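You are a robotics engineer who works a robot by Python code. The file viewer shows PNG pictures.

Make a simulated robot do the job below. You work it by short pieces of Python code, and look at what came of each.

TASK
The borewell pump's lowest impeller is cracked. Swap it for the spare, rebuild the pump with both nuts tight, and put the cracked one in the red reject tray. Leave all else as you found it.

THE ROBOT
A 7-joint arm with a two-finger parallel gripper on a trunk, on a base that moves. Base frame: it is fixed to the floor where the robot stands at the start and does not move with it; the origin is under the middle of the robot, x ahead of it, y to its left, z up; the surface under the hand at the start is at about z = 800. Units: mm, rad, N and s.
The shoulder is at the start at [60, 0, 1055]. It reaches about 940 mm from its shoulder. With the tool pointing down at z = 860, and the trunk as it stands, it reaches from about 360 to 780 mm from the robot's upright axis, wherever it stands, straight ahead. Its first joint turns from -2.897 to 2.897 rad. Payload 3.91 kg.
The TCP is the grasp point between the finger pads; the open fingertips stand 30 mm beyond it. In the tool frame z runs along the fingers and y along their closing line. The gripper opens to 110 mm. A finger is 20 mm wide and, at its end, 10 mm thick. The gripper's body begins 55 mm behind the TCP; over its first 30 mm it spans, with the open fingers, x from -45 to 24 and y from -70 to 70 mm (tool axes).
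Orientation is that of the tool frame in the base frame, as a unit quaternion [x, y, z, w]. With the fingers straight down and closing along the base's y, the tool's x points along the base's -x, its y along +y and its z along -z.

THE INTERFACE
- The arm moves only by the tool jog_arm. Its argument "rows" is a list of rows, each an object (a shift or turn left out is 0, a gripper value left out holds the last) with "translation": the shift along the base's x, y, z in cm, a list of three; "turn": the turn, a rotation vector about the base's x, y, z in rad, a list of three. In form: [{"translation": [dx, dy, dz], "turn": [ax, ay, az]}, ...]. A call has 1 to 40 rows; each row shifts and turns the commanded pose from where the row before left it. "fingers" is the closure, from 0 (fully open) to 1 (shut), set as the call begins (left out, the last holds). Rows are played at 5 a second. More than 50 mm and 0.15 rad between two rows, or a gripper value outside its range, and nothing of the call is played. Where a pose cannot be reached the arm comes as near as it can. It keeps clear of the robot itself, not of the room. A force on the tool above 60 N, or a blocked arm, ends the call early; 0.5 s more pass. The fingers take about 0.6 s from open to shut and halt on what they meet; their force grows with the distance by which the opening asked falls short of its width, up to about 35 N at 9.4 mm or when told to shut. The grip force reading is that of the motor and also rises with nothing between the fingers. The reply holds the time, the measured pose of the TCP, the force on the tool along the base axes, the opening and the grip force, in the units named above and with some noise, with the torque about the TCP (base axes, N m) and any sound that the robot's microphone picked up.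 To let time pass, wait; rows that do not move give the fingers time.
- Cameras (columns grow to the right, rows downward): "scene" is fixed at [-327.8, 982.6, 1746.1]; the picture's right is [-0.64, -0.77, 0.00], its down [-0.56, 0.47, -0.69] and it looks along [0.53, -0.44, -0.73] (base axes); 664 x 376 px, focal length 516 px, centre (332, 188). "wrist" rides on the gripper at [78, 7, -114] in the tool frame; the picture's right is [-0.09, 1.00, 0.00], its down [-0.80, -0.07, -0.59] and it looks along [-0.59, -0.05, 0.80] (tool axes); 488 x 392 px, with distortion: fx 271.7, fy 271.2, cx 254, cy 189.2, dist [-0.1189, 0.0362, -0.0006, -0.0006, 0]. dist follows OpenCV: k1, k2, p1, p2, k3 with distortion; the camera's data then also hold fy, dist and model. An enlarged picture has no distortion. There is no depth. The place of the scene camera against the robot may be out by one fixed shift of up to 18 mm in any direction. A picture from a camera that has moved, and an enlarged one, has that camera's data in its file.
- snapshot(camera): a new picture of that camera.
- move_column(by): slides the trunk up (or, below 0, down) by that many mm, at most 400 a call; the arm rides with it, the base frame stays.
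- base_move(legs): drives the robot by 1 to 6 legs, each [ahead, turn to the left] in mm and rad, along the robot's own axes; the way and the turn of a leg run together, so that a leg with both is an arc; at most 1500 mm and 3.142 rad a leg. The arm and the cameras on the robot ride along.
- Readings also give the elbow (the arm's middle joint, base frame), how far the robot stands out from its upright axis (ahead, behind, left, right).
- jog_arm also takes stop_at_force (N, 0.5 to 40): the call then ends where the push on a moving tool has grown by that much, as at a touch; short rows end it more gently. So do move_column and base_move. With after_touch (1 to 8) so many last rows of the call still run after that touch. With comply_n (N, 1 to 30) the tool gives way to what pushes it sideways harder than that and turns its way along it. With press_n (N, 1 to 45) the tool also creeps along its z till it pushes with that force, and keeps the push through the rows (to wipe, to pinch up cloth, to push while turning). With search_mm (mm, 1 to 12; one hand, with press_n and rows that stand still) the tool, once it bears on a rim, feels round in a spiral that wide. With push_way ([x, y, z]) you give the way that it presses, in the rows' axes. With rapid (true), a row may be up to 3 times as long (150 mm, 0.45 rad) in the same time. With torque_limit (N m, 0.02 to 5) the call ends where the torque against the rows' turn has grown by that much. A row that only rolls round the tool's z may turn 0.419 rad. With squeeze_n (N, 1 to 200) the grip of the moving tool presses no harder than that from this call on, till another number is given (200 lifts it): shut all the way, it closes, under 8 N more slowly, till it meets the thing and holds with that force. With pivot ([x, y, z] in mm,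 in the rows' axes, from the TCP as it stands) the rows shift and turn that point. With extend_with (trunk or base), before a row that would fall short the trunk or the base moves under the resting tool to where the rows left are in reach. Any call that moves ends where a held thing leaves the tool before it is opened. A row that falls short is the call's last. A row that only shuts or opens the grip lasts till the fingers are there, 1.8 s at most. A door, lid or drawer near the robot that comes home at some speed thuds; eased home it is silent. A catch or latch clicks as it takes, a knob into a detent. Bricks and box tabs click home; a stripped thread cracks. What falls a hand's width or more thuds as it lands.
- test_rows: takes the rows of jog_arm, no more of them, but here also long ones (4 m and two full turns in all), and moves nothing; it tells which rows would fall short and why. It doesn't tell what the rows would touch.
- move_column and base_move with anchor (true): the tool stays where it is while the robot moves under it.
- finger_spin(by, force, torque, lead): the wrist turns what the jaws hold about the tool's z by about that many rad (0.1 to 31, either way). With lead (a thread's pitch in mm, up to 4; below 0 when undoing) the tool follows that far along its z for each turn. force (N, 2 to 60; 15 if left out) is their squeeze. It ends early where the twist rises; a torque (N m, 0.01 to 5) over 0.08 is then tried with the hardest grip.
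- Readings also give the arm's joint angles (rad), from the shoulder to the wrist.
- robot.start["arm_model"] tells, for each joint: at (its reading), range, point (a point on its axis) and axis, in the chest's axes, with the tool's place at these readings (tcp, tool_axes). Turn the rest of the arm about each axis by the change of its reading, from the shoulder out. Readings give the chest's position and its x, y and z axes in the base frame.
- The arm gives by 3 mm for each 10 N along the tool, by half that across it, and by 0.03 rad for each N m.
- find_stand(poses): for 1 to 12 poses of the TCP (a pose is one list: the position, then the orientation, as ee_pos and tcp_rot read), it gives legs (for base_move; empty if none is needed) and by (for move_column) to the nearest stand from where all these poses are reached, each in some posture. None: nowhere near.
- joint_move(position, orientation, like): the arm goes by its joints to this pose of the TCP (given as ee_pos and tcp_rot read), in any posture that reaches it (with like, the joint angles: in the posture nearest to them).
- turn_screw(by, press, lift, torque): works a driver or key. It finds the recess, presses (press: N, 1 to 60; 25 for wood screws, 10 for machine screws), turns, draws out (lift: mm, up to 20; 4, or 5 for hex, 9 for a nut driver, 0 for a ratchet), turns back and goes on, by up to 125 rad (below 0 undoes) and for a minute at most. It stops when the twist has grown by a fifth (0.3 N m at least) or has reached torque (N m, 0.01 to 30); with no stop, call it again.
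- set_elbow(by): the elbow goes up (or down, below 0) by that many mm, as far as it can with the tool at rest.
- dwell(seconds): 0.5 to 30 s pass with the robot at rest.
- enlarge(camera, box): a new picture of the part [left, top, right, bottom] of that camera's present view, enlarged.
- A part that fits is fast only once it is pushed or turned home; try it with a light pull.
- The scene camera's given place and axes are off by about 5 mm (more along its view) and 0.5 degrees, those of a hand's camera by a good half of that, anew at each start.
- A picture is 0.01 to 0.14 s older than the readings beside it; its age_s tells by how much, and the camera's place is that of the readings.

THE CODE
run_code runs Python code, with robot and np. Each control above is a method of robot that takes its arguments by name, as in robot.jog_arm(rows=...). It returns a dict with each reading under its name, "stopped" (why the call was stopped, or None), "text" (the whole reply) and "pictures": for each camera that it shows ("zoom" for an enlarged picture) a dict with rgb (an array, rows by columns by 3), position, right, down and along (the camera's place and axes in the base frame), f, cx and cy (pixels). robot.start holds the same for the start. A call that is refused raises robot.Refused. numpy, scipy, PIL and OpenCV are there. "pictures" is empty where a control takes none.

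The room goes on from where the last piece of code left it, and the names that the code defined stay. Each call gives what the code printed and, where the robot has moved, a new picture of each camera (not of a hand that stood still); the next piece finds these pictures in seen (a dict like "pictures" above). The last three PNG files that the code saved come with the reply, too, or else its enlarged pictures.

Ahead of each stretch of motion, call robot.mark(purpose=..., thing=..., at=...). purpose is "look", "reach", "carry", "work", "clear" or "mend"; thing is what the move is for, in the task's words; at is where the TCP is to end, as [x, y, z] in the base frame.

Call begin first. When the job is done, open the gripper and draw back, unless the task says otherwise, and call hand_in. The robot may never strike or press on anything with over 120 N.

Request:
begin()

```text
The code runs in /workdir/runs/start0.
t: 0.0
ee_pos: [168.1, 381.6, 941.3]
tcp_rot: [0.0, 1.0, 0.0, -0.001]
ft_force: [0.2, -1.0, -0.6]
ft_torque: [-0.01, 0.01, 0.01]
gripper_width: 110.2
finger_force: 0.1
joint angles: [-1.593, 0.34, -0.344, 2.175, 0.187, 0.654, 1.119]
elbow: [71.6, 159.5, 1400.2]
trunk travel left (down, up): [-500.0, 110.0]
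robot x, y, heading: [1.5, 2.2, -0.003]
stands out: [250.0, 250.0, 452.0, 258.0]
chest position: [0.0, 0.0, 1055.9]
chest axes: [[1.0, 0.0, 0.0], [0.0, 1.0, -0.0002], [0.0, 0.0002, 1.0]]
at 0 s; pictures: scene, wrist
```

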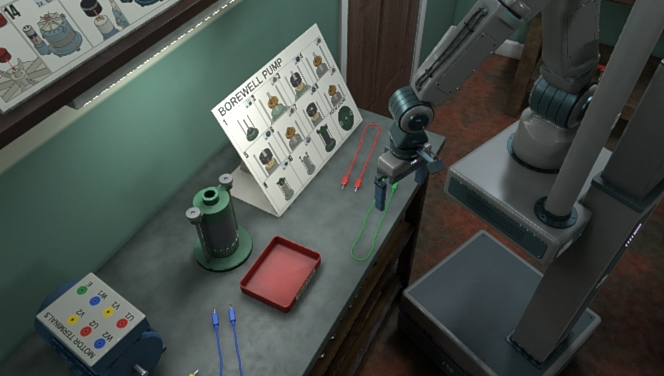

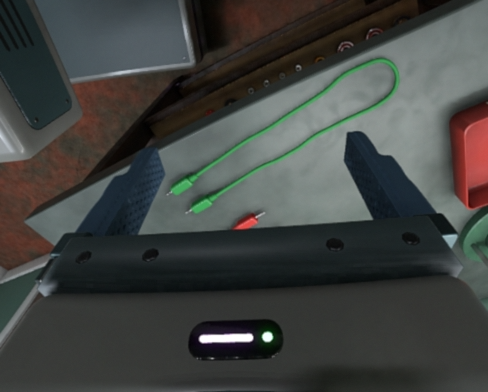

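```python
from PIL import Image
import cv2
print(robot.start.keys())
print(robot.start['arm_model'])
for k,v in robot.start['pictures'].items():
    print(k,{a:b for a,b in v.items() if a!='rgb'})
def save(p,name,scale=1):
    im=Image.fromarray(p['rgb'])
    if scale!=1: im=im.resize((int(im.width*scale),int(im.height*scale)),Image.LANCZOS)
    im.save(name)
r=robot.enlarge(camera='scene',box=[200,15,380,225])
print(r['text']); print({a:b for a,b in r['pictures']['zoom'].items() if a!='rgb'}, r['pictures']['zoom']['rgb'].shape)
save(r['pictures']['zoom'],'a.png')
r=robot.enlarge(camera='scene',box=[170,160,340,320])
save(r['pictures']['zoom'],'b.png')
save(robot.start['pictures']['scene'],'c.png',2)
```

```text
dict_keys(['stopped', 'text', 't', 'ee_pos', 'tcp_rot', 'ft_force', 'ft_torque', 'gripper_width', 'finger_force', 'joint angles', 'elbow', 'trunk travel left (down, up)', 'robot x, y, heading', 'stands out', 'chest position', 'chest axes', 'pictures', 'arm_model'])
{'at': [-1.59296, 0.34016, -0.34348, 2.17416, 0.18588, 0.65415, 1.11945], 'range': [[-2.86234, 2.86234], [-1.46608, 2.05949], [-2.56563, 2.56563], [0.03491, 2.56563], [-2.86234, 2.86234], [-2.00713, 2.00713], [-3.00197, 3.00197]], 'point': [[60.0, -0.2, -159.9], [60.0, -0.2, 0.1], [59.2, 37.8, 107.5], [69.2, 160.2, 346.5], [105.5, 251.2, 280.2], [168.6, 381.6, 91.4], [168.6, 381.6, 21.4]], 'axis': [[0.0, 0.0002, -1.0], [-0.9998, -0.0222, 0.0], [-0.0074, 0.3333, 0.9428], [-0.9484, 0.2965, -0.1123], [0.2652, 0.5478, -0.7934], [-0.8999, 0.436, 0.0003], [-0.0001, 0.0003, -1.0]], 'slides': [False, False, False, False, False, False, False], 'tcp': [168.5, 381.6, -113.6], 'tool_axes': [[-1.0, -0.0001, 0.0001], [-0.0001, 1.0, 0.0003], [-0.0001, 0.0003, -1.0]]}
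scene {'position': array([-327.8,  982.6, 1746.1]), 'right': array([-0.6438, -0.7652,  0.    ]), 'down': array([-0.5558,  0.4676, -0.6873]), 'along': array([ 0.5259, -0.4425, -0.7263]), 'f': 516.5, 'cx': 332.0, 'cy': 188.0, 'age_s': 0.096}
wrist {'position': array([  90.8,  388.5, 1053.6]), 'right': array([ 8.680e-02,  9.962e-01, -4.000e-04]), 'down': array([ 0.8005, -0.0695,  0.5954]), 'along': array([ 0.5931, -0.052 , -0.8035]), 'f': 271.7, 'cx': 254.0, 'cy': 189.2, 'fy': 271.2, 'dist': array([-0.1189,  0.0362, -0.0006, -0.0006,  0.    ]), 'model': 'radial', 'age_s': 0.027}
1.79 times; it has an f, cx and cy of its own
{'position': array([-327.8,  982.6, 1746.1]), 'right': array([-0.6438, -0.7652,  0.    ]), 'down': array([-0.5558,  0.4676, -0.6873]), 'along': array([ 0.5259, -0.4425, -0.7263]), 'f': 924.8, 'cx': 407.2, 'cy': 309.8, 'age_s': 0.096} (376, 664, 3)
at 0 s; pictures: a.png, b.png, c.png
```

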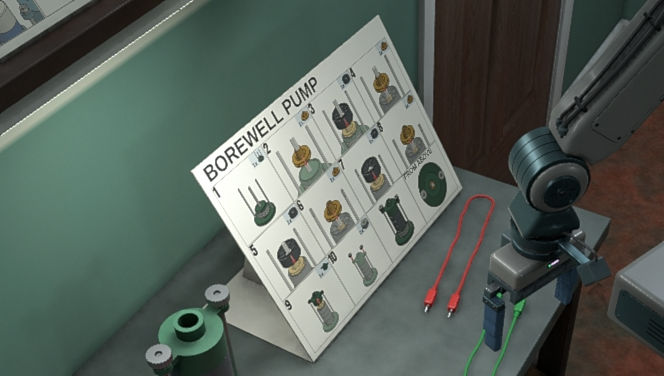

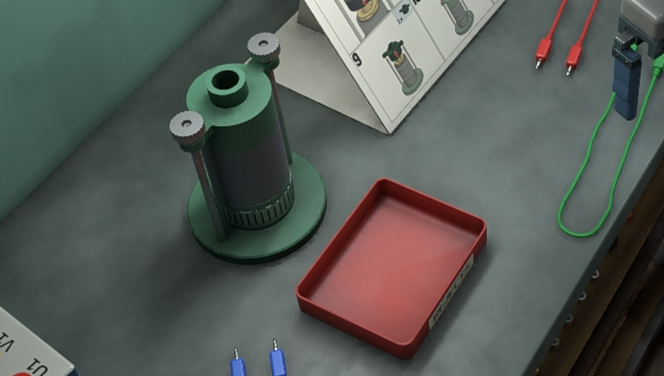

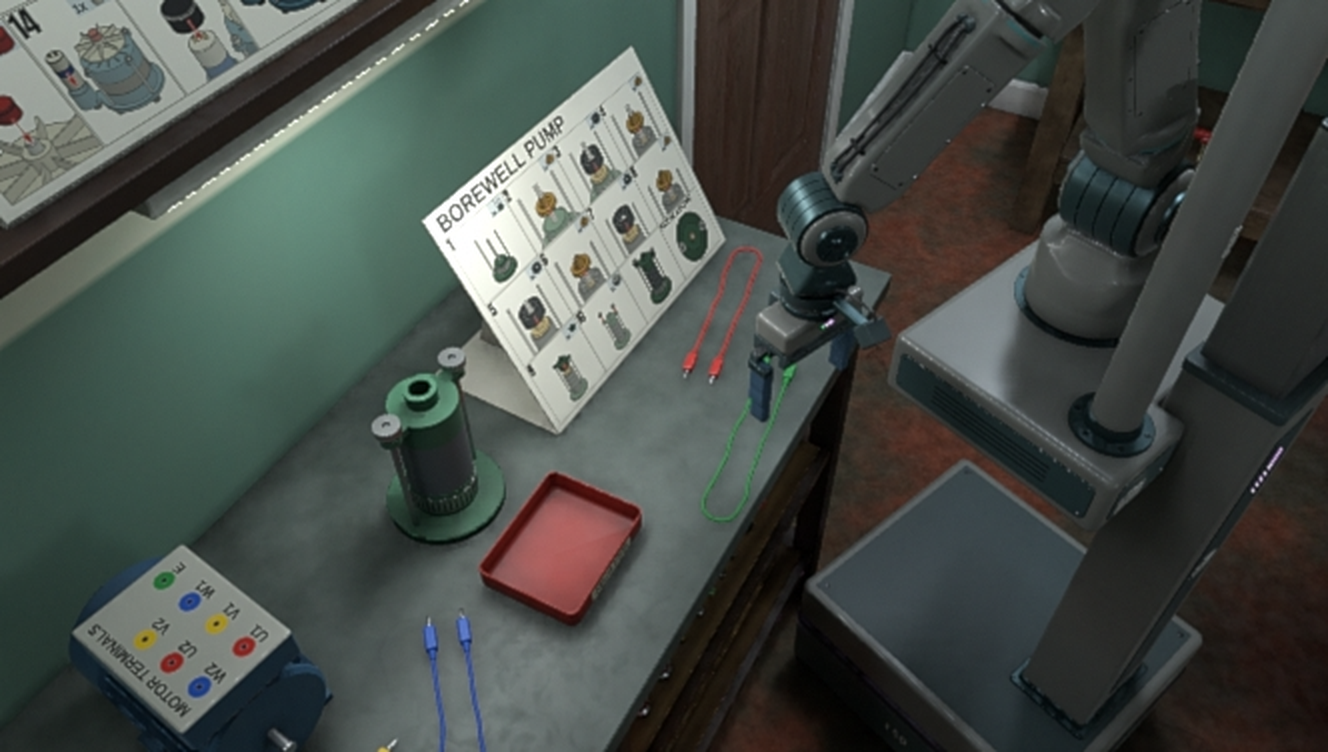

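```python
def zoom(cam,box,name=None,scale=1):
    r=robot.enlarge(camera=cam,box=box)
    p=r['pictures']['zoom']
    if name: save(p,name,scale)
    return p
def proj(p,X):
    X=np.asarray(X,float); d=X-p['position']
    z=d@p['along']; x=(d@p['right'])/z; y=(d@p['down'])/z
    if 'dist' in p and p.get('dist') is not None:
        k1,k2,p1,p2,k3=p['dist']; r2=x*x+y*y; c=1+k1*r2+k2*r2*r2+k3*r2**3
        x,y=x*c+2*p1*x*y+p2*(r2+2*x*x), y*c+p1*(r2+2*y*y)+2*p2*x*y
    return np.stack([p['cx']+p['f']*x,p['cy']+p.get('fy',p['f'])*y],-1)
def ray(p,u,v):
    x=(u-p['cx'])/p['f']; y=(v-p['cy'])/p.get('fy',p['f'])
    if 'dist' in p and p.get('dist') is not None:
        K=np.array([[p['f'],0,p['cx']],[0,p['fy'],p['cy']],[0,0,1]])
        x,y=cv2.undistortPointsIter(np.array([[[u,v]]],float),K,np.array(p['dist']),None,None,(3,100,1e-9))[0,0]
    d=p['along']+x*p['right']+y*p['down']
    return d/np.linalg.norm(d)
def onz(p,u,v,z):
    d=ray(p,u,v); return p['position']+d*(z-p['position'][2])/d[2]
S0=robot.start['pictures']['scene']
# mosaic of card at 6x
corn=np.array([[211,110],[316,23],[363,121],[280,216]],float)
def mosaic(cam,box,s=6):
    base=robot.snapshot(camera=cam)['pictures'][cam]
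    H,W=base['rgb'].shape[:2]
    w,h=W/s,H/s
    out=np.zeros((int((box[3]-box[1])*s),int((box[2]-box[0])*s),3),np.uint8)
    y=box[1]
    while y<box[3]:
        x=box[0]
        while x<box[2]:
            x0=min(x,W-w-1);y0=min(y,H-h-1)
            p=zoom(cam,[int(x0),int(y0),int(x0+w),int(y0+h)])
            k=p['f']/base['f']
            # out px -> zoom px
            M=np.array([[k/s,0,(box[0]-base['cx'])*k+p['cx']],[0,k/s,(box[1]-base['cy'])*k+p['cy']]])
            im=cv2.warpAffine(p['rgb'],M,(out.shape[1],out.shape[0]),flags=cv2.INTER_LINEAR|cv2.WARP_INVERSE_MAP)
            m=cv2.warpAffine(np.ones(p['rgb'].shape[:2],np.uint8)*255,M,(out.shape[1],out.shape[0]),flags=cv2.INTER_LINEAR|cv2.WARP_INVERSE_MAP)==255
            out[m]=im[m]
            x+=w-3
        y+=h-3
    return out
box=[205,18,368,220]
mo=mosaic('scene',box)
Hm=cv2.getPerspectiveTransform(((corn-box[:2])*6).astype(np.float32),np.array([[0,0],[1500,0],[1500,1100],[0,1100]],np.float32))
card=cv2.warpPerspective(mo,Hm,(1500,1100),flags=cv2.INTER_CUBIC)
Image.fromarray(card).save('card.png')
zoom('scene',[170,165,275,275],'b.png',2)
zoom('scene',[100,280,280,376],'c.png',2)
for n,(u,v) in dict(pump=(222,250),trayA=(241,290),trayB=(287,311),trayC=(321,261),cardL=(280,216),cardR=(363,121),corner=(445,138),edge=(303,376)).items(): print(n,onz(S0,u,v,800).round())
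```

```text
pump [370. 721. 800.]
trayA [253. 746. 800.]
trayB [150. 701. 800.]
trayC [202. 569. 800.]
cardL [367. 561. 800.]
cardR [503. 167. 800.]
corner [302.  43. 800.]
edge [ 21. 760. 800.]
at 0 s; pictures: card.png, b.png, c.png
```

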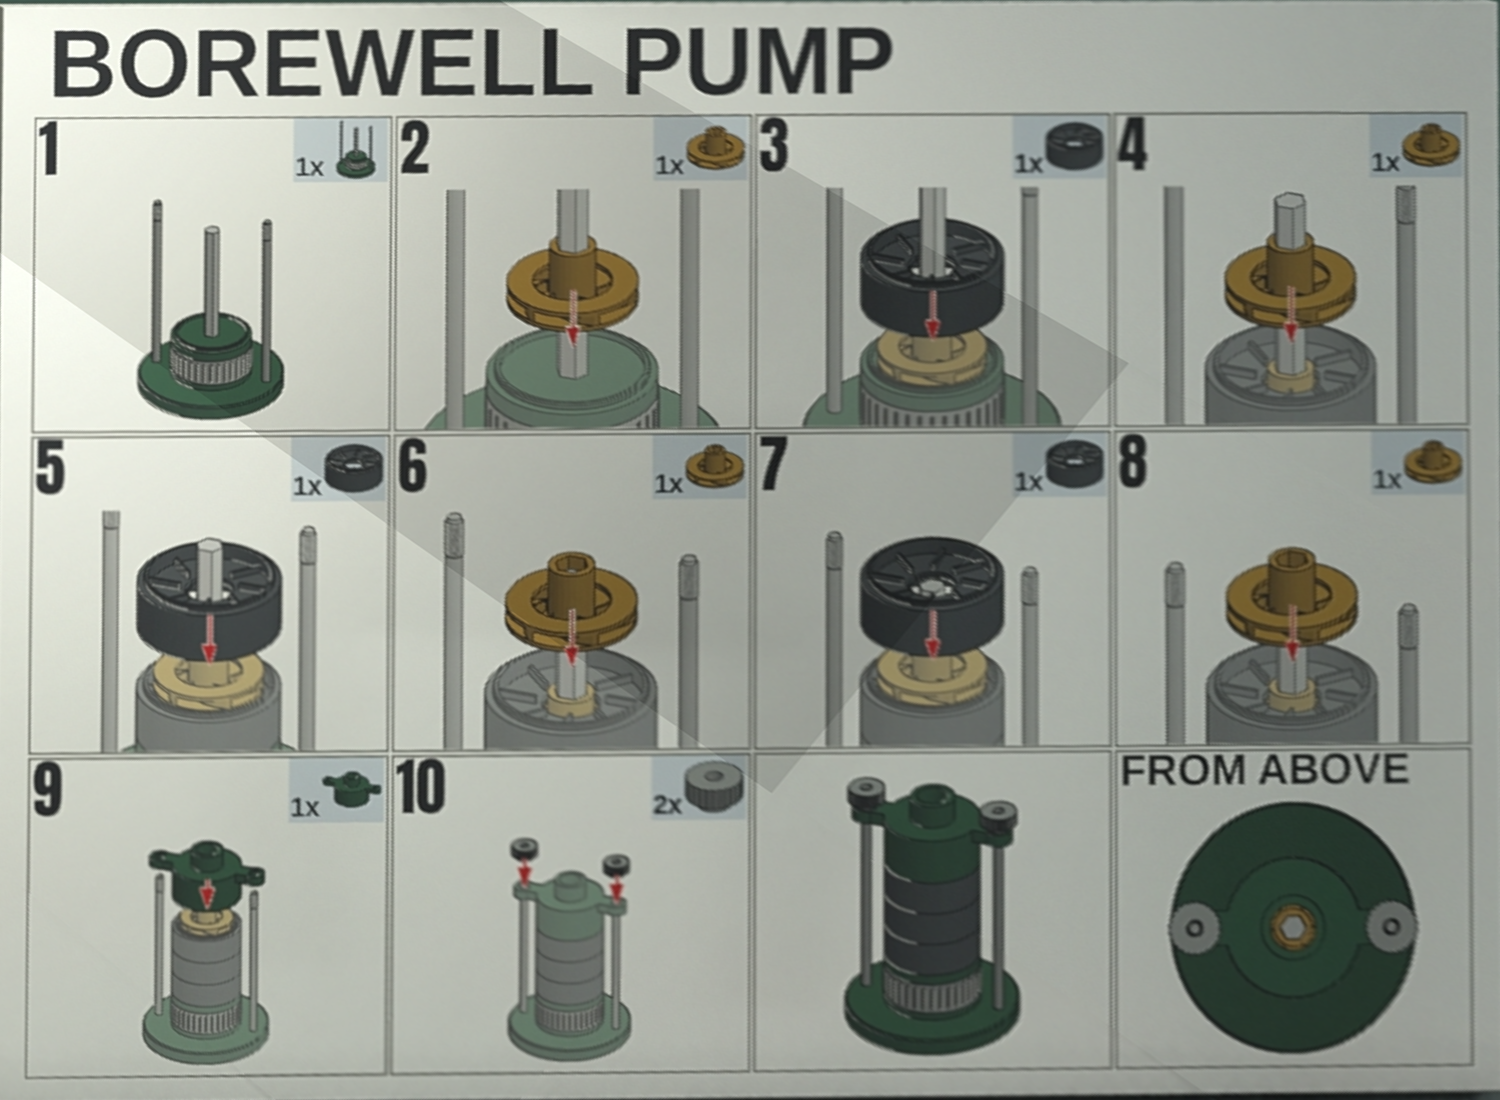

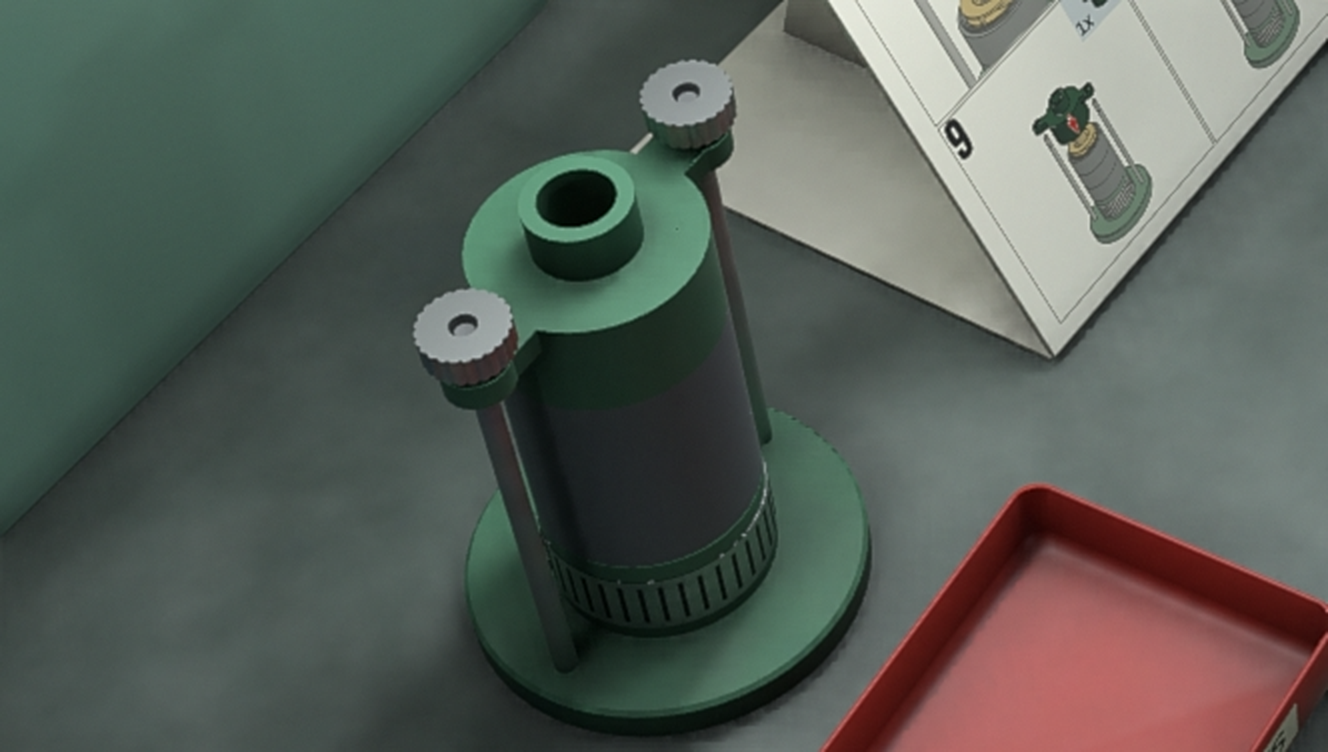

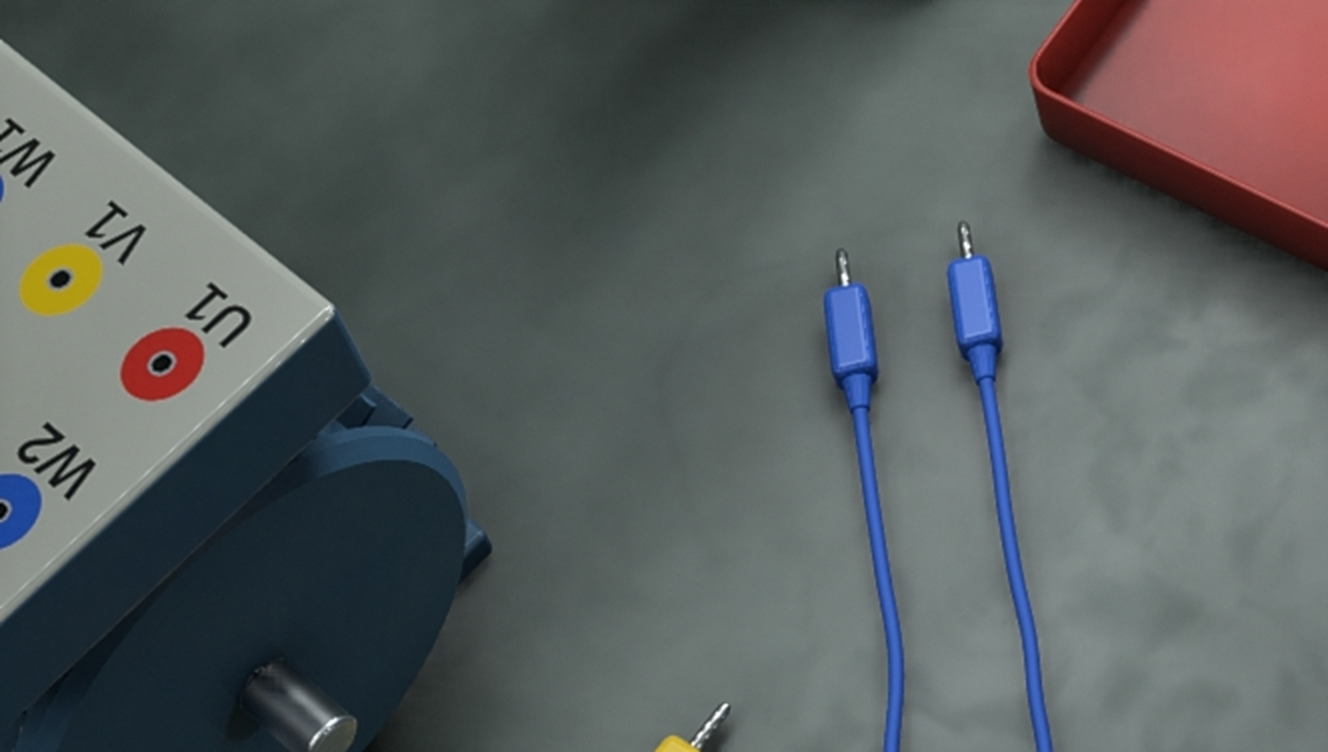

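```python
zoom('scene',[480,0,664,150],'a.png',2)
zoom('scene',[290,190,440,376],'b.png',2)
zoom('wrist',[130,0,450,160],'c.png',2.5)
```

```text
at 0 s; pictures: a.png, b.png, c.png
```

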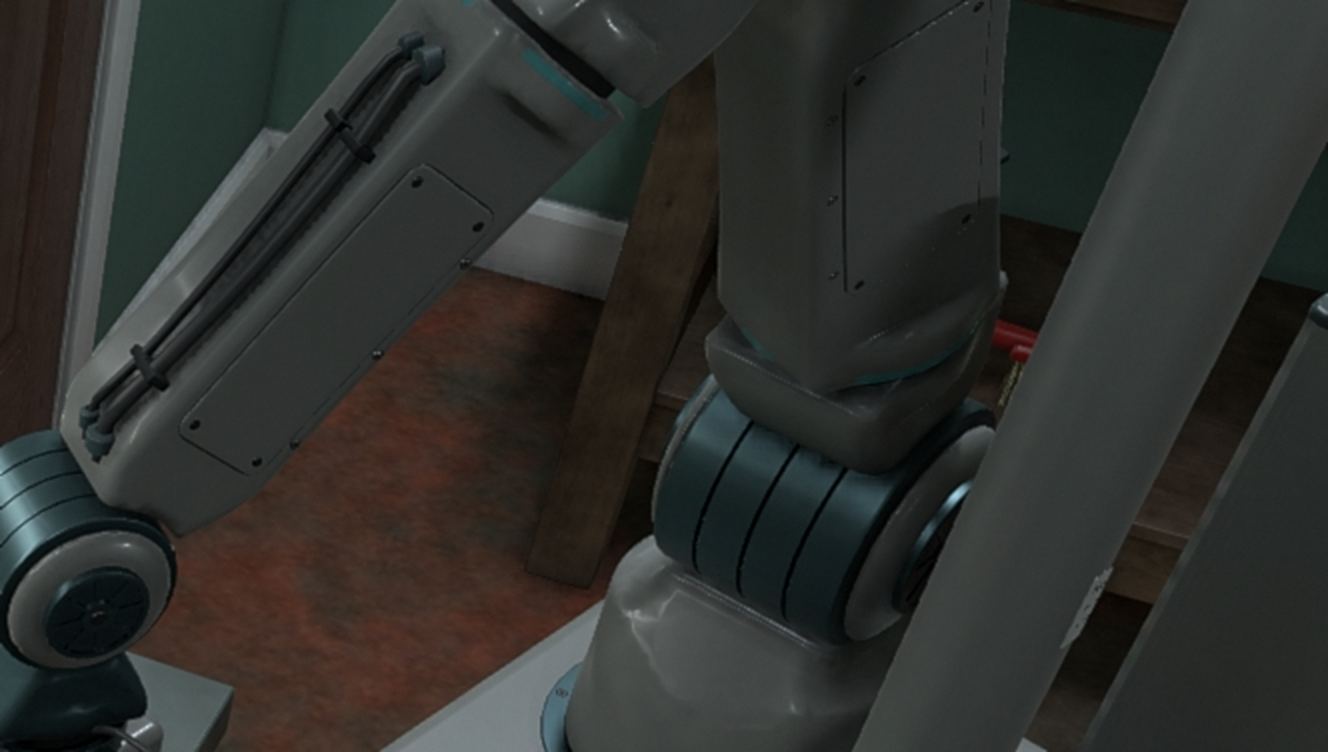

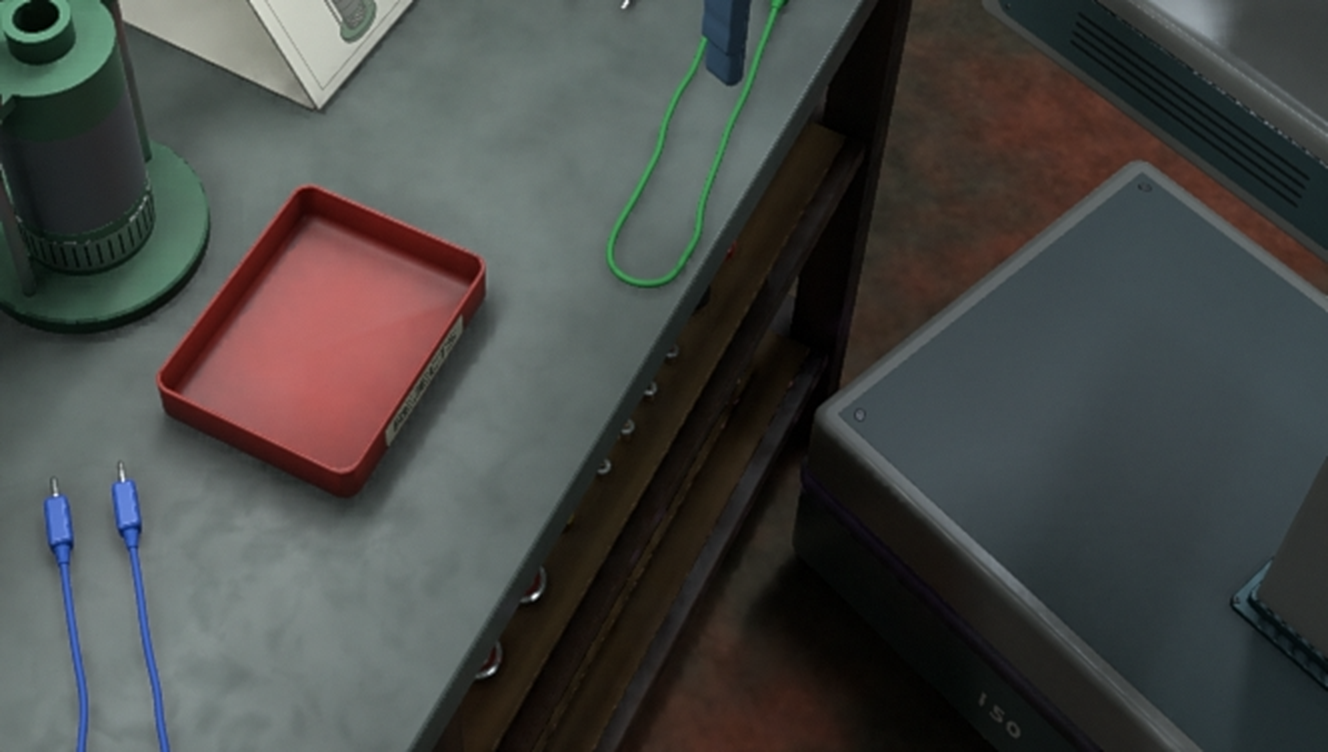

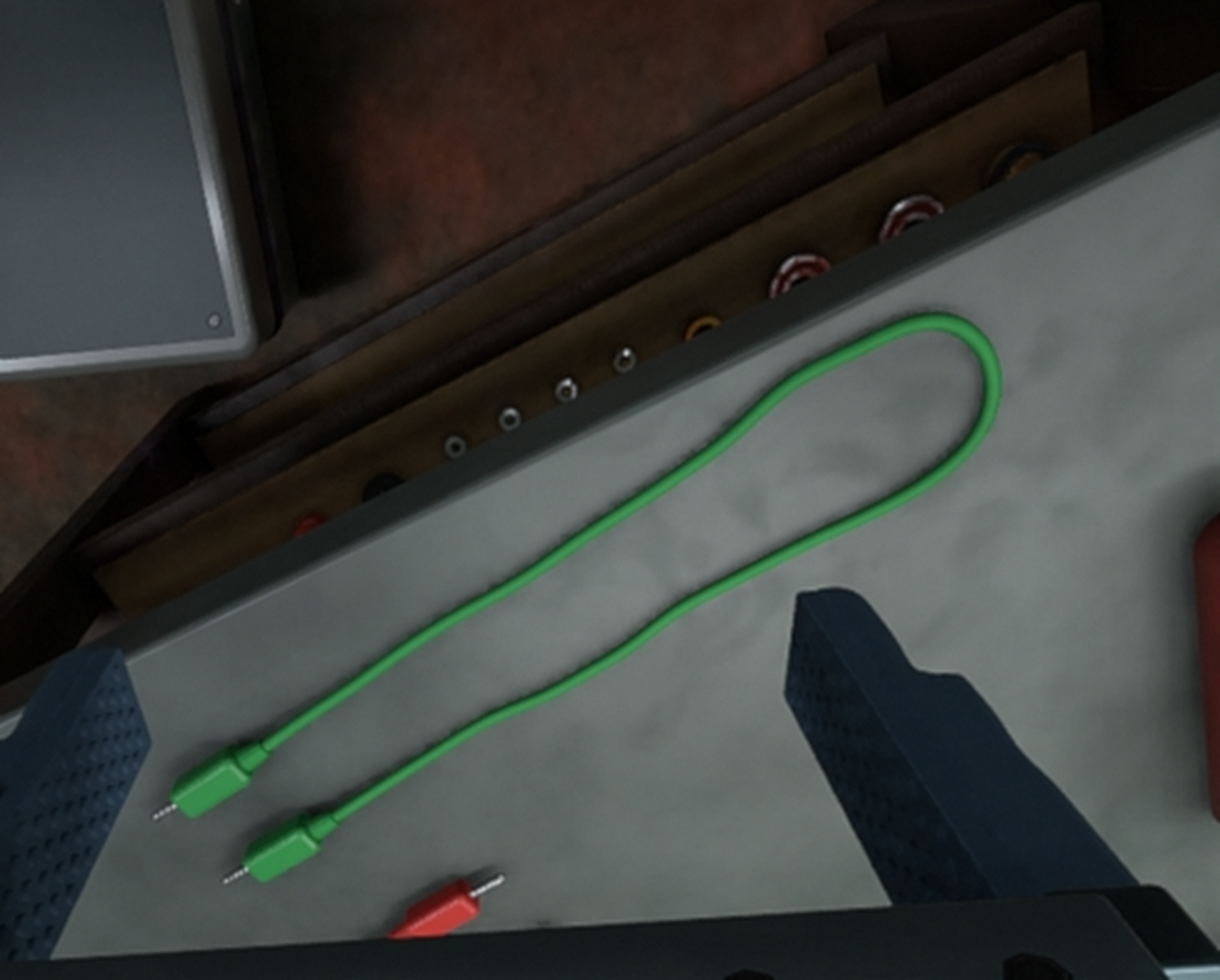

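```python
zoom('scene',[0,0,250,140],'a.png',2)
zoom('scene',[340,80,460,190],'b.png',2)
save(robot.start['pictures']['wrist'],'c.png',2.5)
```

```text
at 0 s; pictures: a.png, b.png, c.png
```

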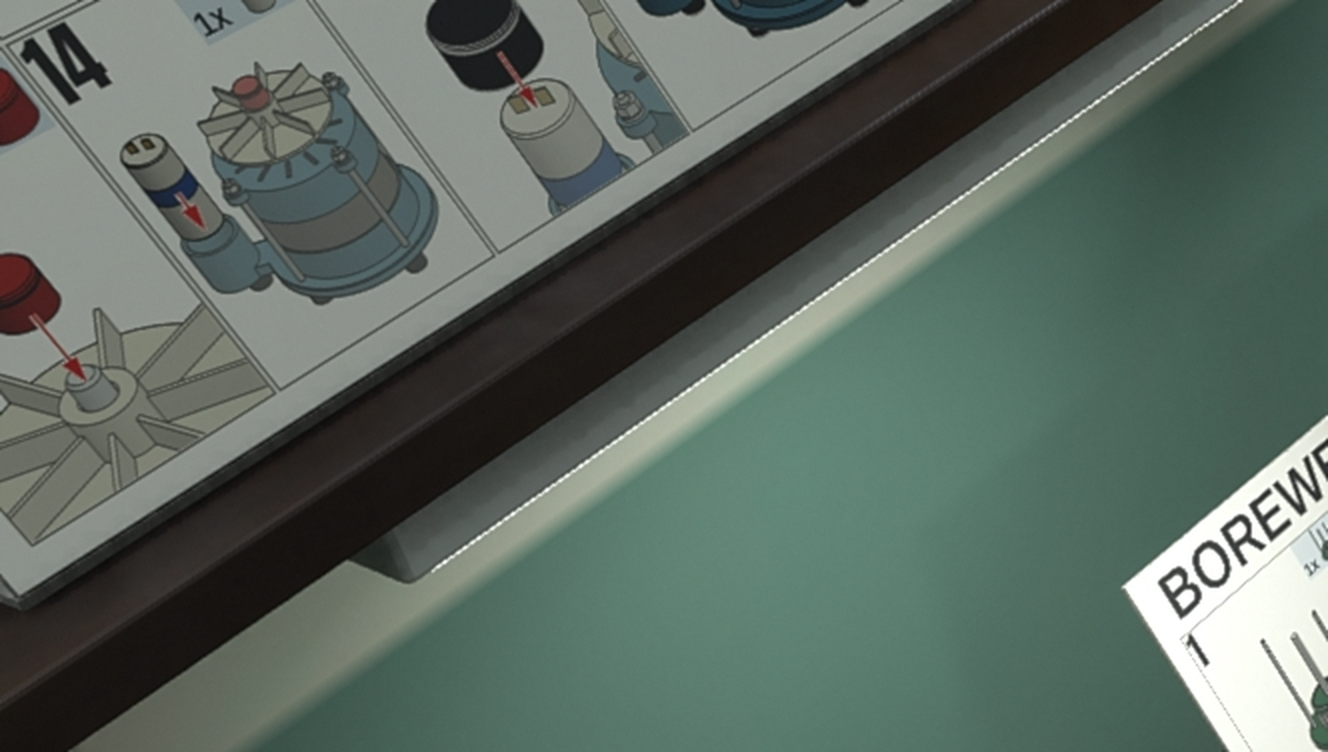

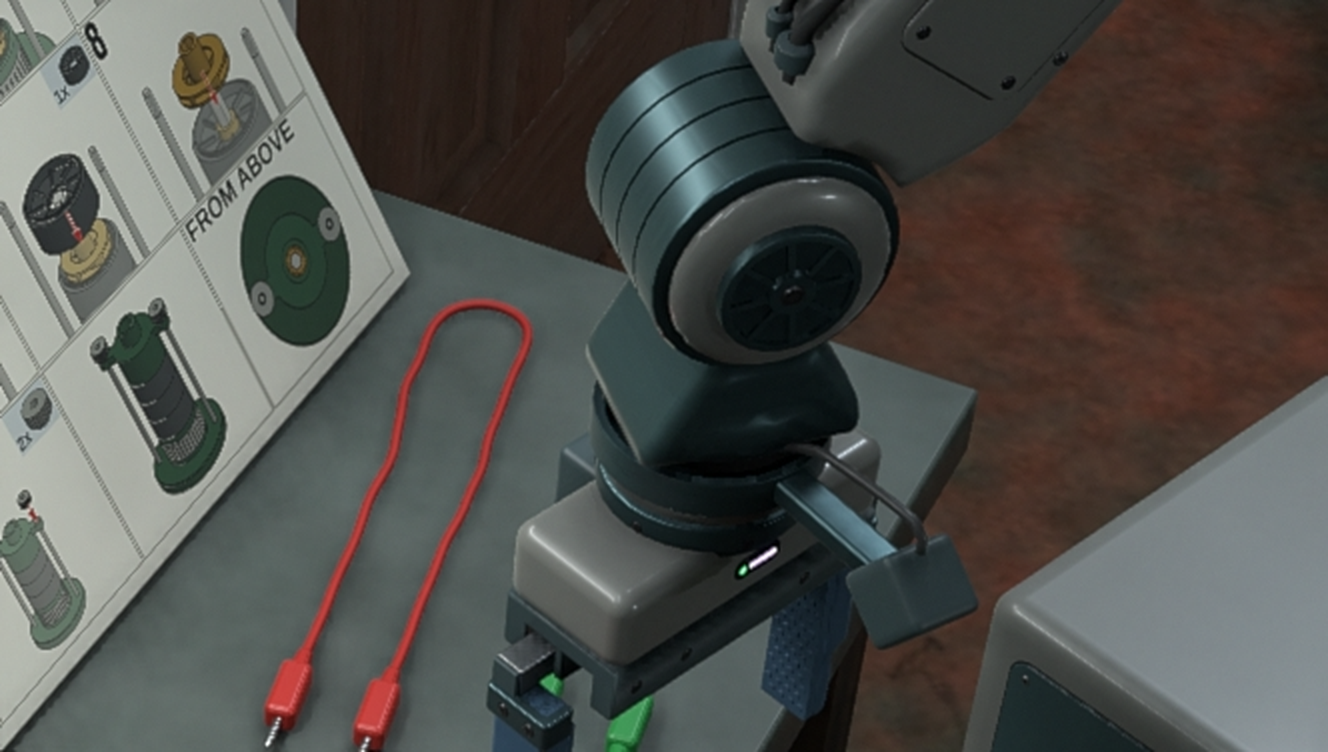

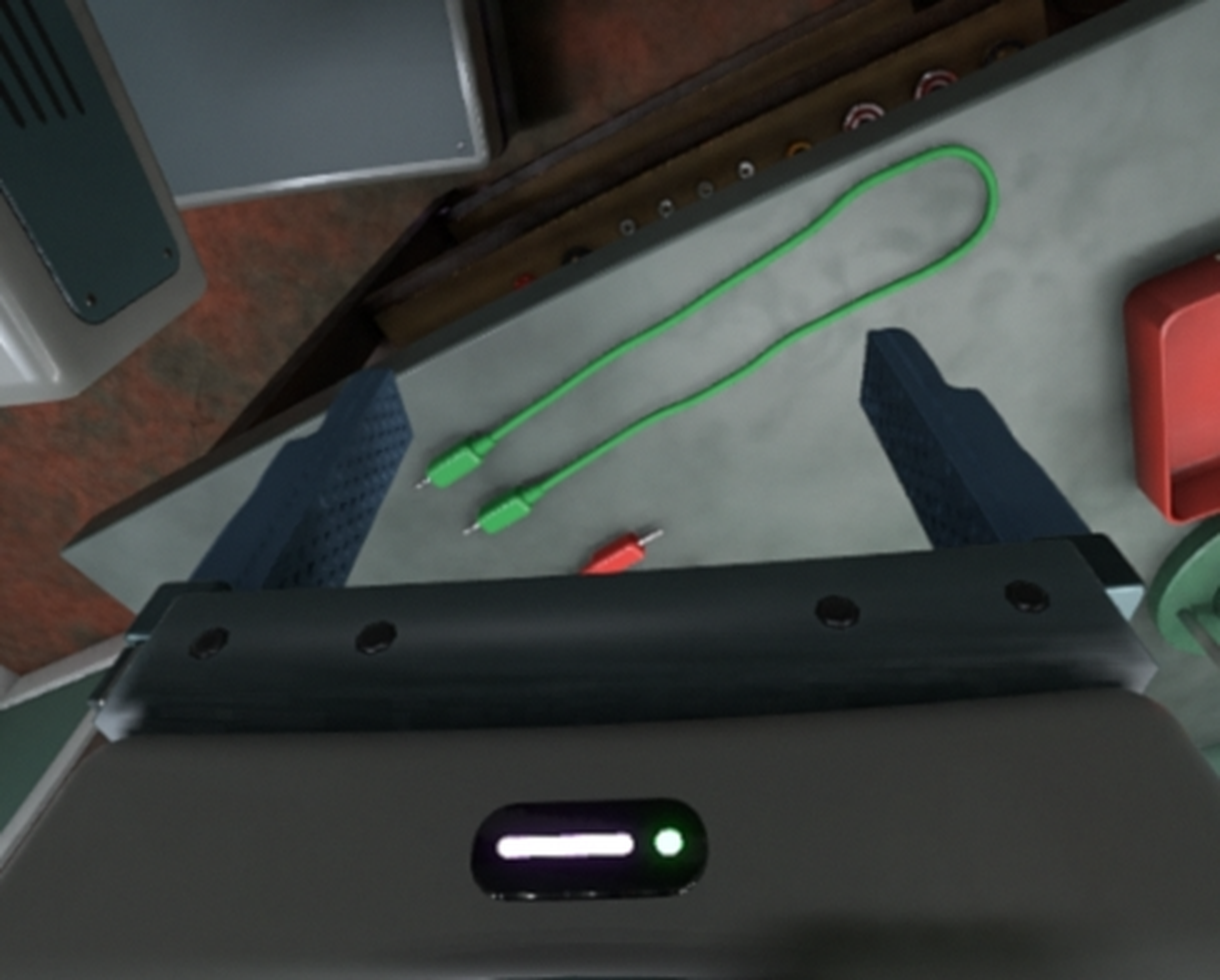

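```python
Z1=zoom('scene',[165,168,275,230],'a.png',2)
Z2=zoom('scene',[165,215,275,277],'b.png',2)
for z in (Z1,Z2): print(z['f'],z['cx'],z['cy'])
for n,(u,v) in dict(back1=(240,143),back2=(0,365),back3=(150,227),back4=(363,108),corner=(445,138),edge=(303,376),edge2=(400,218)).items(): print(n,onz(S0,u,v,800).round())
W0=robot.start['pictures']['wrist']
print(onz(W0,25,220,800),onz(W0,470,3,800),onz(W0,300,95,800))
cc=mosaic('scene',[205,18,368,220])
Hm=cv2.getPerspectiveTransform(((corn-box[:2])*6).astype(np.float32),np.array([[0,0],[3000,0],[3000,2200],[0,2200]],np.float32))
card=cv2.warpPerspective(cc,Hm,(3000,2200),flags=cv2.INTER_CUBIC)
Image.fromarray(card[200:900,50:2250]).save('c.png')
```

```text
3117.9 1008.1 121.6
3117.9 1008.1 -162.1
back1 [650. 490. 800.]
back2 [ 409. 1189.  800.]
back3 [536. 815. 800.]
back4 [547. 127. 800.]
corner [302.  43. 800.]
edge [ 21. 760. 800.]
edge2 [177. 345. 800.]
[303.71591425  52.74835831 800.        ] [103.54689082 565.5919013  800.        ] [172.13360301 424.58623548 800.        ]
at 0 s; pictures: a.png, b.png
```

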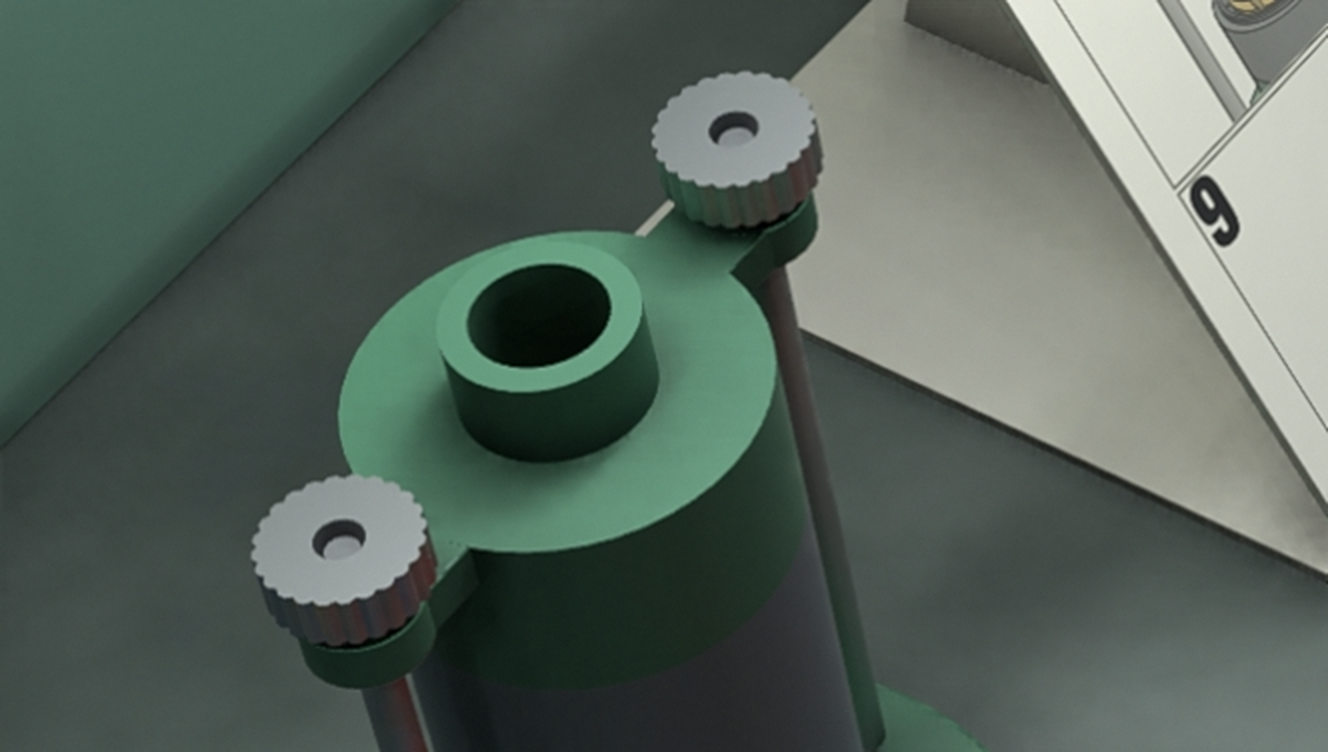

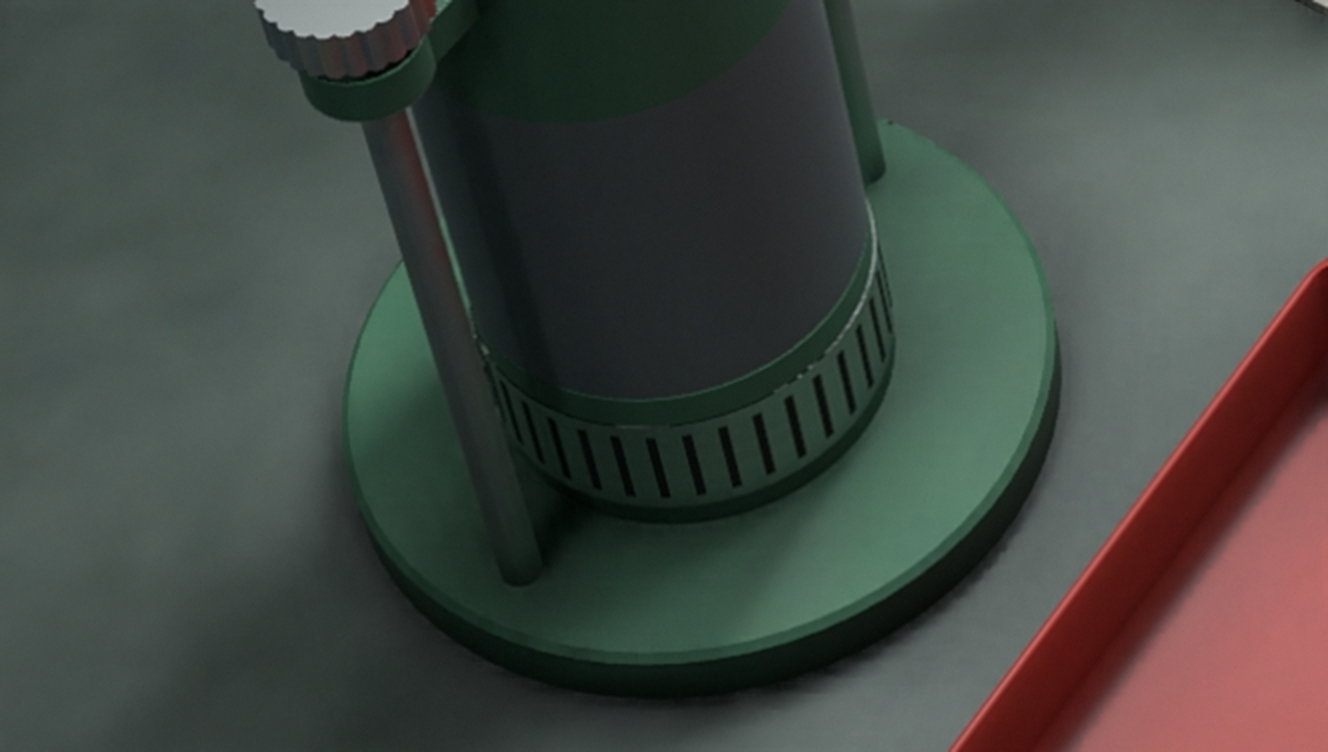

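```python
from scipy.optimize import least_squares
from scipy.spatial.transform import Rotation as Rot
def circ_res(p,pts,c,r,z):
    return [np.hypot(*(onz(p,u,v,z)[:2]-c))-r for u,v in pts]
def h(pts): return [((u+.5)/2-.5,(v+.5)/2-.5) for u,v in pts]
def fitc(p,pts,z):
    P=np.array([onz(p,u,v,z)[:2] for u,v in pts])
    s=least_squares(lambda x:np.hypot(*(P-x[:2]).T)-x[2],[*P.mean(0),20]); return s.x,s.fun
platebot=h([(660,696),(1061,375),(500,662),(900,628),(1020,510),(400,582)])
platetop=h([(343,415),(1056,335),(640,665),(403,262),(900,595),(1010,480),(480,625),(1000,200)])
x,f=fitc(Z2,platebot,800);print(x,f)
c0=x[:2]
for z in (808,810,812): print(z,fitc(Z2,platetop,z))
def fitz(p,pts,c):
    s=least_squares(lambda x:circ_res(p,pts,c,x[0],x[1]),[30,900]); return s.x.round(1),np.round(s.fun,1)
c0=fitc(Z2,platetop,810)[0][:2]
print('head top',fitz(Z1,h([(339,410),(520,551),(776,370),(590,231),(700,490),(400,300),(740,282)]),c0))
print('outlet top',fitz(Z1,h([(437,327),(530,391),(643,303),(545,240)]),c0))
print('outlet in',fitz(Z1,h([(467,322),(530,367),(611,308),(550,264)]),c0))
print('head bottom',fitz(Z2,h([(560,122),(450,105),(700,92),(780,20)]),c0))
print('bowl bottom',fitz(Z2,h([(650,398),(540,380),(780,355),(850,285),(868,230)]),c0))
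print('strainer bottom',fitz(Z2,h([(680,522),(560,490),(820,470),(880,400)]),c0))
for z in (955,960,965,970,975):
    a=onz(Z1,*h([(339,539)])[0],z);b=onz(Z1,*h([(734,129)])[0],z);print(z,a,b,(a+b)/2,np.linalg.norm(a-b),np.arctan2(*(a-b)[[1,0]]))
print(c0)
a=onz(Z2,*h([(521,570)])[0],812);b=onz(Z2,*h([(866,168)])[0],812);print(a,b,(a+b)/2,np.linalg.norm(a-b),np.arctan2(*(a-b)[[1,0]]))
print(fitc(Z1,h([(252,550),(330,603),(428,530),(350,475)]),968))
```

```text
[370.90792975 715.48161522  65.33184582] [-0.04741097  0.00199052 -0.03774033  0.10138318 -0.05723556  0.03901315]
808 (array([372.81158534, 715.06649087,  65.87402327]), array([ 0.25125829,  0.15322497, -0.08021605,  0.05973536,  0.72362268,
       -0.43746356, -0.47788274, -0.19227895]))
810 (array([371.31790324, 715.63686398,  65.7335819 ]), array([ 0.25072262,  0.1528983 , -0.08004503,  0.059608  ,  0.72207993,
       -0.4365309 , -0.47686391, -0.19186901]))
812 (array([369.82422115, 716.2072371 ,  65.59314053]), array([ 0.25018694,  0.15257163, -0.07987401,  0.05948065,  0.72053719,
       -0.43559824, -0.47584508, -0.19145908]))
head top (array([ 36.3, 964.4]), array([ 0.8,  0.6, -0.4, -0.3, -0.6,  0.3, -0.4]))
outlet top (array([ 17.1, 982.1]), array([ 0.4,  0.3, -0.7,  0. ]))
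outlet in (array([ 11.8, 982. ]), array([ 0.9,  0.1, -0.7, -0.2]))
head bottom (array([ 38.6, 930.1]), array([-0.3,  0.9,  0.4, -1. ]))
bowl bottom (array([ 36.5, 850.6]), array([ 0. ,  0.6, -0.3, -0.1, -0.2]))
strainer bottom (array([ 35.8, 812.6]), array([ 0.3,  0.2, -0.4, -0.1]))
955 [373.5846989  758.99936673 955.        ] [413.29997957 657.02959421 955.        ] [393.44233923 708.01448047 955.        ] 109.43097379029511 1.9422017690414355
960 [369.15172773 760.41259282 960.        ] [408.61599537 659.08730124 960.        ] [388.88386155 709.74994703 960.        ] 108.73933573069273 1.942201769041436
965 [364.71875656 761.82581892 965.        ] [403.93201117 661.14500826 965.        ] [384.32538387 711.48541359 965.        ] 108.04769767109033 1.9422017690414355
970 [360.28578539 763.23904502 970.        ] [399.24802698 663.20271529 970.        ] [379.76690618 713.22088016 970.        ] 107.35605961148792 1.9422017690414348
975 [355.85281421 764.65227112 975.        ] [394.56404278 665.26042232 975.        ] [375.2084285  714.95634672 975.        ] 106.66442155188557 1.9422017690414355
[371.31790324 715.63686398]
[352.46033479 765.21831781 812.        ] [391.33141747 666.13364019 812.        ] [371.89587613 715.675979   812.        ] 106.43652760712635 1.9446486306791209
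(array([362.04381978, 762.46014327,  14.06807392]), array([ 0.17018819, -0.17374742,  0.16905888, -0.16549965]))
at 0 s; pictures: none, as the robot has not moved
```

```python
from PIL import ImageDraw
TH=0.372
N=np.array([np.cos(TH),np.sin(TH),0]);T=np.array([-np.sin(TH),np.cos(TH),0]);UP=np.array([0,0,1.])
PC=np.array([371.3,715.6,0])
def tb(n,t,z): return PC+n*N+t*T+z*UP
def totb(X): X=np.asarray(X,float); return np.array([(X-PC)@N,(X-PC)@T,X[2]])
def ortho(p,n0,n1,t0,t1,z=800,s=1.0,grid=50):
    ns=np.arange(n1,n0,-1/s); ts=np.arange(t1,t0,-1/s)
    X=PC+ns[:,None,None]*N+ts[None,:,None]*T+z*UP
    uv=proj(p,X).astype(np.float32)
    im=Image.fromarray(cv2.remap(p['rgb'],uv[...,0],uv[...,1],cv2.INTER_CUBIC))
    if grid:
        d=ImageDraw.Draw(im)
        for n in range(int(np.ceil(n0/grid))*grid,int(n1),grid):
            d.text((2,(n1-n)*s),str(n),fill=(255,255,0))
            for t in range(int(np.ceil(t0/grid))*grid,int(t1),grid):
                x,y=(t1-t)*s,(n1-n)*s; d.line([x-2,y,x+2,y],fill=(255,255,0)); d.line([x,y-2,x,y+2],fill=(255,255,0))
        for t in range(int(np.ceil(t0/grid))*grid,int(t1),grid): d.text(((t1-t)*s,2),str(t),fill=(255,255,0))
    return im
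ortho(S0,-400,300,-650,550,s=1.2).save('a.png')
print('robot',totb([0,0,0]))
def Rtool(yaw,tilt=0.):
    # yaw: heading of the tool's -x at zero tilt; tilt>0: the fingers point toward tool +x side (camera goes up)
    R0=Rot.from_euler('z',yaw)*Rot.from_quat([0,1,0,0])
    return R0*Rot.from_euler('y',tilt)
poses=[[*tb(0,53,1000),*Rtool(TH).as_quat()],[*tb(0,-53,1000),*Rtool(TH).as_quat()],[*tb(100,150,830),*Rtool(TH).as_quat()],[*tb(-170,-50,850),*Rtool(TH).as_quat()]]
print(robot.find_stand(poses=poses)['text'])
```

```text
robot [-606.00974721 -531.69468333    0.        ]
legs: [[0.0, -1.25], [-474.3, 0.0], [0.0, 1.511]]
by: 0.0
at 0 s; pictures: scene, wrist, a.png
```

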